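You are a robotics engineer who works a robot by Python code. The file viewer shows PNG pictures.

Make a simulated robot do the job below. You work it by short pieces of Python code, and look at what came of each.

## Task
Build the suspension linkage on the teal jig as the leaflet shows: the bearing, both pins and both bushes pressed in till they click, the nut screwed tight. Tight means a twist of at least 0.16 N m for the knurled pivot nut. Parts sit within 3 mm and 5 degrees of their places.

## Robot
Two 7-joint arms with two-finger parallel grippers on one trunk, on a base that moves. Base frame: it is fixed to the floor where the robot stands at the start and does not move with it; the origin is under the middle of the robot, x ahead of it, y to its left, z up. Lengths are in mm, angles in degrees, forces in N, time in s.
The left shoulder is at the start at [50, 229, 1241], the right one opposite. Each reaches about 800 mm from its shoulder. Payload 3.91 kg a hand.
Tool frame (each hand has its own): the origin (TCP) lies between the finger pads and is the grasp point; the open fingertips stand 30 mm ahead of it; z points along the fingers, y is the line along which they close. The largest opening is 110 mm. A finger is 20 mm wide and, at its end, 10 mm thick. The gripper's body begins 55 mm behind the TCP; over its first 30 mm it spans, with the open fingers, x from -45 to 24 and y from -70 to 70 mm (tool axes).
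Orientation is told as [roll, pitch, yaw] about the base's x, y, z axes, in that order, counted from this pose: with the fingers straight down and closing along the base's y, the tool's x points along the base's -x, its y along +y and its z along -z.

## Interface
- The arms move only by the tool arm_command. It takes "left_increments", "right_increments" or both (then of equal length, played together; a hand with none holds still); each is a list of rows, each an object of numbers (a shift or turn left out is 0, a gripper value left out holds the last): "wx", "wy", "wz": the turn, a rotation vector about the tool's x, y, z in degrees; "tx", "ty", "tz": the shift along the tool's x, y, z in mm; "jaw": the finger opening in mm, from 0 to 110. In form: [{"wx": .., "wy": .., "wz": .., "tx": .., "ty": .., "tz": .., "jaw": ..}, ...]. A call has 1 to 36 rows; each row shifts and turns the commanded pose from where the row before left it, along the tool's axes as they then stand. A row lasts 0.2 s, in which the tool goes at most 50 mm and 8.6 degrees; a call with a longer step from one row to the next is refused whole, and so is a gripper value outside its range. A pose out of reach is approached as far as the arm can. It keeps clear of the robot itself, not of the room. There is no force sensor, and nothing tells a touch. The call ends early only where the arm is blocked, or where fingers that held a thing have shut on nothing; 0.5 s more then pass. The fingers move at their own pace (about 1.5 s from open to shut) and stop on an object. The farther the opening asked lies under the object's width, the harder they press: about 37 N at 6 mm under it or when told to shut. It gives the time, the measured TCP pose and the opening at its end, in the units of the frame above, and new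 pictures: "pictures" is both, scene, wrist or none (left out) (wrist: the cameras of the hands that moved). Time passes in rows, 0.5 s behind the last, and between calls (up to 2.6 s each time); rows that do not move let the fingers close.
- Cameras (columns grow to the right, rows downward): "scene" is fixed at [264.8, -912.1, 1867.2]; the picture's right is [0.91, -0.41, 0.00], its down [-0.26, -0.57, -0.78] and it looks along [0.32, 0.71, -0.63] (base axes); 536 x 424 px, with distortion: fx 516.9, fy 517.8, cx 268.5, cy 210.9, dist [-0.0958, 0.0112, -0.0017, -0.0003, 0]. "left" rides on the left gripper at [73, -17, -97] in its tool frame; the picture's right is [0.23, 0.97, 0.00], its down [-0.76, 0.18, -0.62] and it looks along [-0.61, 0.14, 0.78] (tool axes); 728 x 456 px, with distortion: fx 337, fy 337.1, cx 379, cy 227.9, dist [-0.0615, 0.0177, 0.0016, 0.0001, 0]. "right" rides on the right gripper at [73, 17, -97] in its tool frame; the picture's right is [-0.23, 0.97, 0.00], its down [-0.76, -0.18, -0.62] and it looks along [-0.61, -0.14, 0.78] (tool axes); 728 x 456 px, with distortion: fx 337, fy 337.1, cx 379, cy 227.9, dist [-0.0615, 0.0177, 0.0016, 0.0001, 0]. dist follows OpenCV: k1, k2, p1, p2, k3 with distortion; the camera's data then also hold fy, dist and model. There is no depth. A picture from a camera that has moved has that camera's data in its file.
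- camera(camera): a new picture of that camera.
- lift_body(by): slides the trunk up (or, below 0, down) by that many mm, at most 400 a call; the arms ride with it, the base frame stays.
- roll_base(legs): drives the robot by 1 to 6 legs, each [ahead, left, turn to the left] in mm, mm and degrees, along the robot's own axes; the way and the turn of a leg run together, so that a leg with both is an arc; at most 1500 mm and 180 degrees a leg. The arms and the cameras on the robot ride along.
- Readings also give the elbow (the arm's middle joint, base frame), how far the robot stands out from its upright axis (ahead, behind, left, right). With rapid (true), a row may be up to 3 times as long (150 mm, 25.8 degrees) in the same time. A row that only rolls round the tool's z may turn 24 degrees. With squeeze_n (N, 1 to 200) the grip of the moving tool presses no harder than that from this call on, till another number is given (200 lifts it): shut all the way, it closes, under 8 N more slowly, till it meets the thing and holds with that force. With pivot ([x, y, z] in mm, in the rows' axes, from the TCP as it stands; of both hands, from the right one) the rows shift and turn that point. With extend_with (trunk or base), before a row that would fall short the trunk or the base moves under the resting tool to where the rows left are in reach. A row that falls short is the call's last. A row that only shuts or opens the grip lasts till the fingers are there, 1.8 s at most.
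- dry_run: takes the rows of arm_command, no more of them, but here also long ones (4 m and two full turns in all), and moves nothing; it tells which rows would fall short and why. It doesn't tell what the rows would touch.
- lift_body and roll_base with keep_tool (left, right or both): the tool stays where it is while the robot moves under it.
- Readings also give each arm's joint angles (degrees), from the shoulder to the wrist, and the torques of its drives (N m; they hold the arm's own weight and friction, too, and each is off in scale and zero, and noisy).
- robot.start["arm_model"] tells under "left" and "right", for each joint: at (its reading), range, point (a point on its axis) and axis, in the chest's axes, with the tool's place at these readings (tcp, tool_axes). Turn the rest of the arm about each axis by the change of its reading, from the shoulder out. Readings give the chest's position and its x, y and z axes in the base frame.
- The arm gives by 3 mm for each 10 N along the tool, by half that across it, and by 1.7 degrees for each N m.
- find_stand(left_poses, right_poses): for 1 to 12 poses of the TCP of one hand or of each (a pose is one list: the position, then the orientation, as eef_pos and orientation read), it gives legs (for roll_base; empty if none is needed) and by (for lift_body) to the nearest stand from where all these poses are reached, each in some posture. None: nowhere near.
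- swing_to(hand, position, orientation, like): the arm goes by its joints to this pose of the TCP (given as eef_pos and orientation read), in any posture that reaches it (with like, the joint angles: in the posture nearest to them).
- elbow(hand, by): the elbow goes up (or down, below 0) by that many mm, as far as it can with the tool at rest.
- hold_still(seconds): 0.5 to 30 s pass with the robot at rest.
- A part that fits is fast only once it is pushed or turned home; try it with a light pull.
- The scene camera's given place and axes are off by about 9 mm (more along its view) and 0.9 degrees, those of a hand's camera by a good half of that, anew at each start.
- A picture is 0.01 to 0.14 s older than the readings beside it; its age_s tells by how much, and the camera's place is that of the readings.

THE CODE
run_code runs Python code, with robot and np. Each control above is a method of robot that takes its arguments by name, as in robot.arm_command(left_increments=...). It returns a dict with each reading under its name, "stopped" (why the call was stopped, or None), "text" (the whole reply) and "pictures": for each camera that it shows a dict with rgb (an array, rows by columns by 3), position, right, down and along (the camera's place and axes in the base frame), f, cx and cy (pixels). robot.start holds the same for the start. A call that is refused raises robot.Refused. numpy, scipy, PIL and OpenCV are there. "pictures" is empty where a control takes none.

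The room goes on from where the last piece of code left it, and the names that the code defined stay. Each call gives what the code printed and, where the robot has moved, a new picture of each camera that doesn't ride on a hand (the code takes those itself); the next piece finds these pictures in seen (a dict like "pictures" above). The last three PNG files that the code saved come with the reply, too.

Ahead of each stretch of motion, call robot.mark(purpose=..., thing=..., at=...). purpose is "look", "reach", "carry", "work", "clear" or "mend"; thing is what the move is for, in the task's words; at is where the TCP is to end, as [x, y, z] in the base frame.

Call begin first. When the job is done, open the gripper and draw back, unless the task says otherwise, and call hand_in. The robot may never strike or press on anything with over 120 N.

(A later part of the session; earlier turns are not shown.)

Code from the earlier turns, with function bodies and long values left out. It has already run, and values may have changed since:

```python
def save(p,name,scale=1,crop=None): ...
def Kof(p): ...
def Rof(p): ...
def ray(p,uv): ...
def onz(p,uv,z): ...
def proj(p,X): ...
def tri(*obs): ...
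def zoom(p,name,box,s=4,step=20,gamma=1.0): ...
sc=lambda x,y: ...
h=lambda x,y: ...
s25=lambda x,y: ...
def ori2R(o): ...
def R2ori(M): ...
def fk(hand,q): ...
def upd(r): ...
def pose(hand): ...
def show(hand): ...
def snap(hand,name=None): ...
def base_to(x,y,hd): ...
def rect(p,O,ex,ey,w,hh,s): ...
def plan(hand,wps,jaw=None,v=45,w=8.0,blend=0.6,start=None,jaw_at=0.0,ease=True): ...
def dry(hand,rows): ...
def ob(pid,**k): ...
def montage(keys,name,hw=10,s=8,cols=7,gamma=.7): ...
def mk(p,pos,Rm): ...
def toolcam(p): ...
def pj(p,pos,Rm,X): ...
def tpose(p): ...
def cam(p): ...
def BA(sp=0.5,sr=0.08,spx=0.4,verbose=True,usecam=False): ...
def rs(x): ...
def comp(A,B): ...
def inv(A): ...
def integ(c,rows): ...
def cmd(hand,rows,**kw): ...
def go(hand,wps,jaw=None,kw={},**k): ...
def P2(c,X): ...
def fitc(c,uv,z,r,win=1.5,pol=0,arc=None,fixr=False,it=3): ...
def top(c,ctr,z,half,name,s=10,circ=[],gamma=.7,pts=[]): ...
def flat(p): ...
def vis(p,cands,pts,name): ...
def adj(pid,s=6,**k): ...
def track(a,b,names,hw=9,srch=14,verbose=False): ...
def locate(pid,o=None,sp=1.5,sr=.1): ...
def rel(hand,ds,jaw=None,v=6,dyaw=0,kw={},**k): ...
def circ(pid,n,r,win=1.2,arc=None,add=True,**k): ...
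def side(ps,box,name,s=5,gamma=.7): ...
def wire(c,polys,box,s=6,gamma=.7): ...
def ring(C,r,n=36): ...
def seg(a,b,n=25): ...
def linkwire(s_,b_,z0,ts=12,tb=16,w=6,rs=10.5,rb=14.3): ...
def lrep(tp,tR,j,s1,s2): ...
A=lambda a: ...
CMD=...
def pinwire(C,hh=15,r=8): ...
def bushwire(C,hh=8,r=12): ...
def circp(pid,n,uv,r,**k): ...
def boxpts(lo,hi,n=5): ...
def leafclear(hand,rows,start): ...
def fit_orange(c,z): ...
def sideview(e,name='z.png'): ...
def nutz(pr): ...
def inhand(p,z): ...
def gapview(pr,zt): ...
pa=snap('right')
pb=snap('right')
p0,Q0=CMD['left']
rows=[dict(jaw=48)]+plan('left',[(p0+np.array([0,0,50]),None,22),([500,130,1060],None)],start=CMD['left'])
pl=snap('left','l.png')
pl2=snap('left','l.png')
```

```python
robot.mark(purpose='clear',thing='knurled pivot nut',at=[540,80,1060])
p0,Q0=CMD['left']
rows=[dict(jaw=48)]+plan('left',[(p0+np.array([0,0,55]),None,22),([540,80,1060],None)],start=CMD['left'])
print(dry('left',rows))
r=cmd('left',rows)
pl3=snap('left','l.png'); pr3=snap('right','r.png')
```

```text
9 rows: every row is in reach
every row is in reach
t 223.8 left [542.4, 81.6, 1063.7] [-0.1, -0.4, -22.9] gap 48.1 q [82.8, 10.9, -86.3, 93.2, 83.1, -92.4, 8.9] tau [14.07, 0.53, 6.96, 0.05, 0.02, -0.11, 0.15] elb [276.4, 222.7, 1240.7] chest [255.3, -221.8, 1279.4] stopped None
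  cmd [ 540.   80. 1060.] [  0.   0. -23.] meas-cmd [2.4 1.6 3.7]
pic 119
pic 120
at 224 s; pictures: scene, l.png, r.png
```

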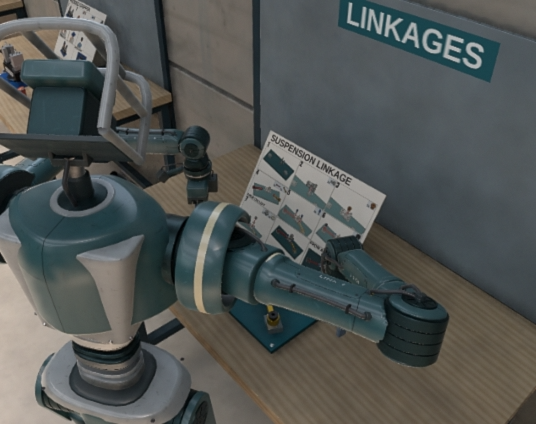

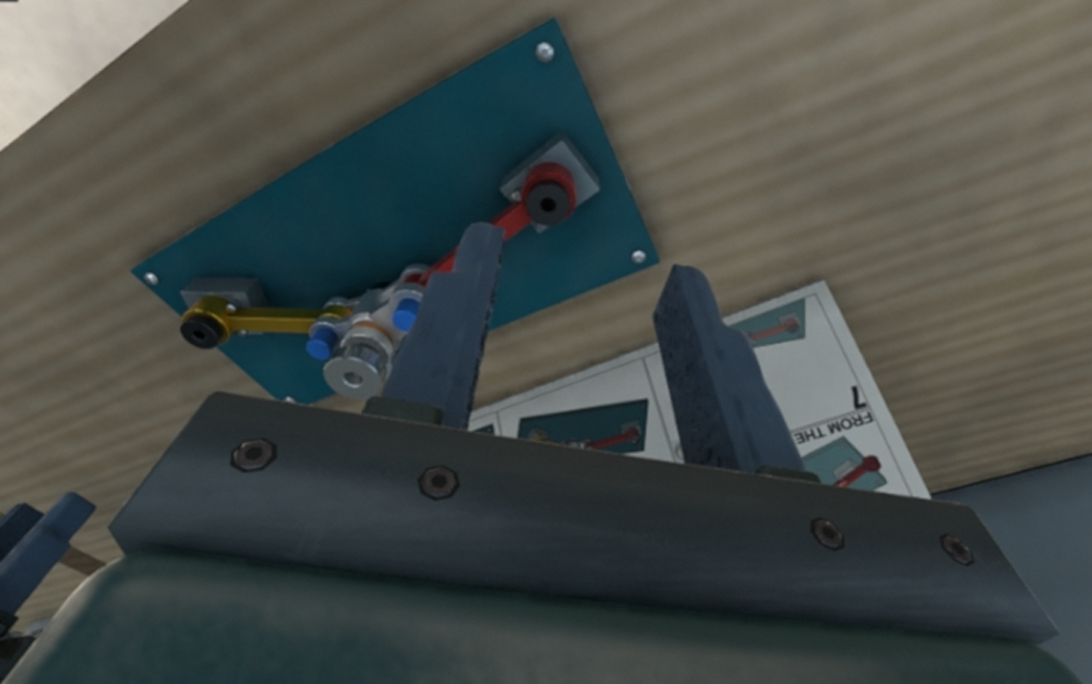

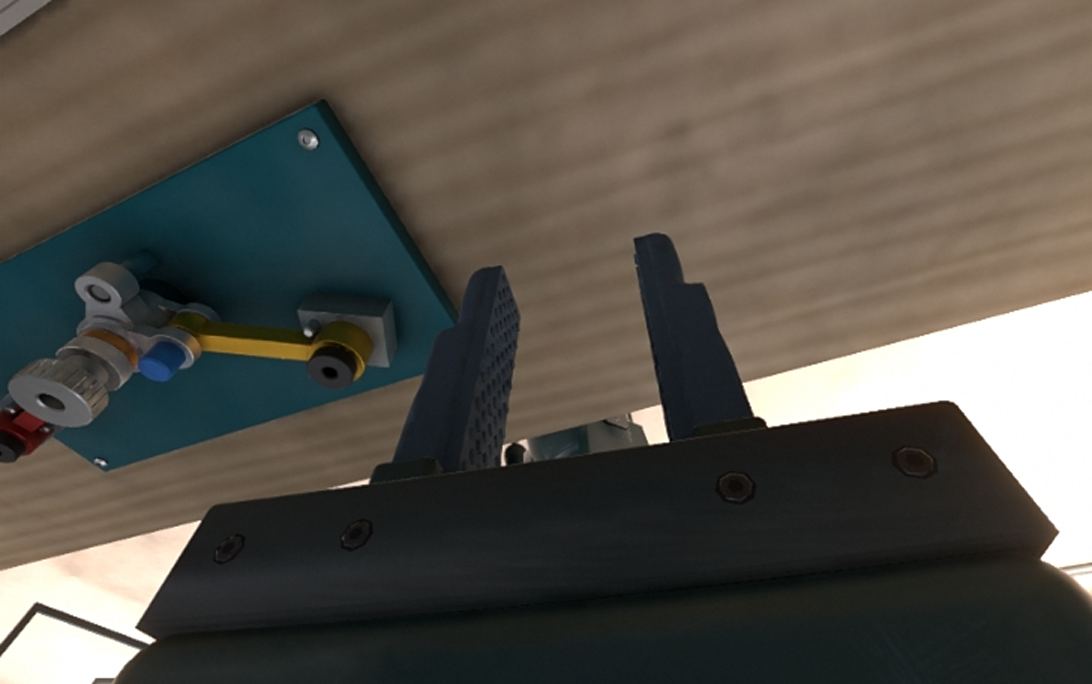

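```python
zoom(pr3,'a.png',(0,150,280,330),4)
zoom(pl3,'b.png',(100,80,420,280),3.5)
```

```text
at 224 s; pictures: a.png, b.png
```

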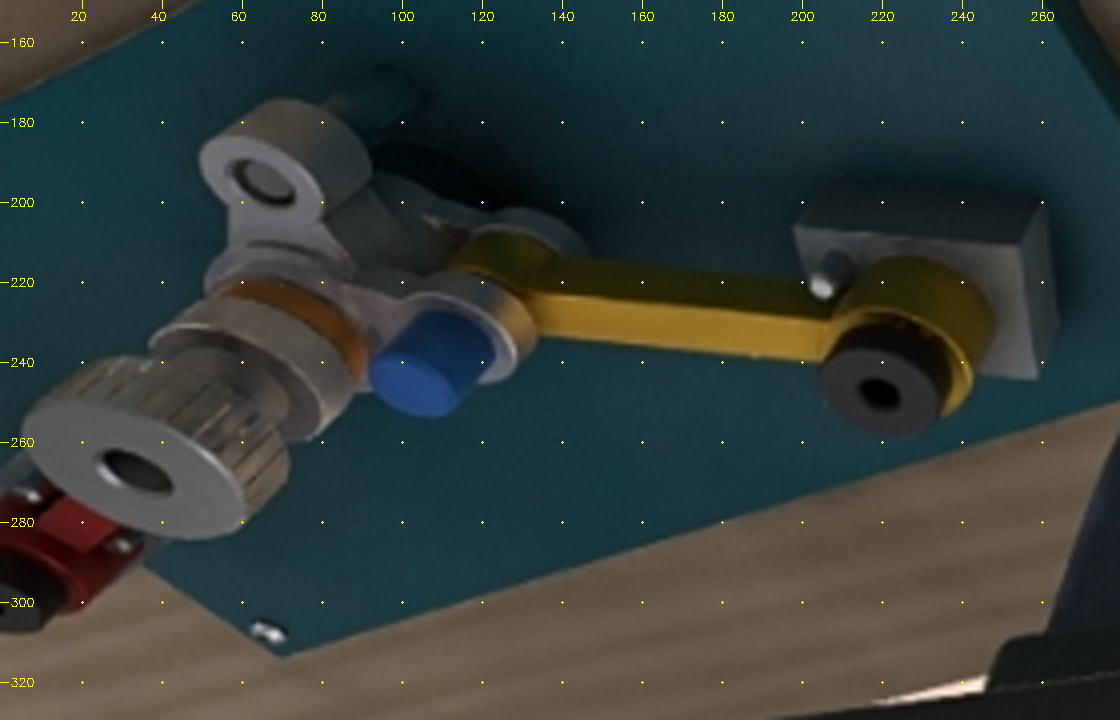

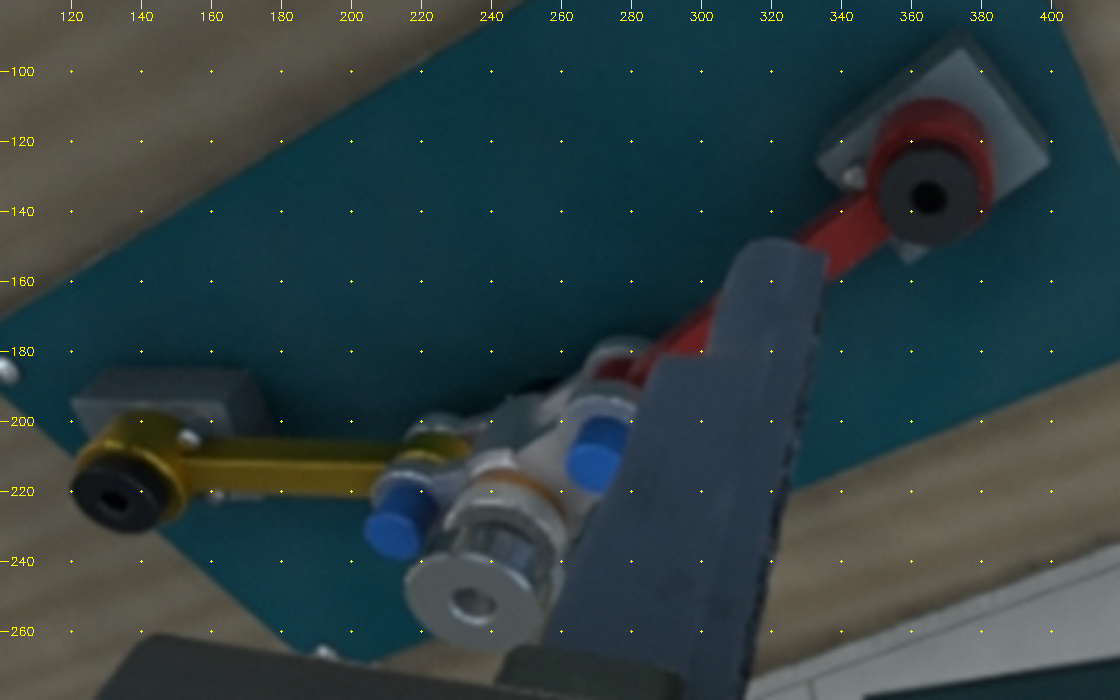

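Request:
hand_in()

```text
Handed in.
```

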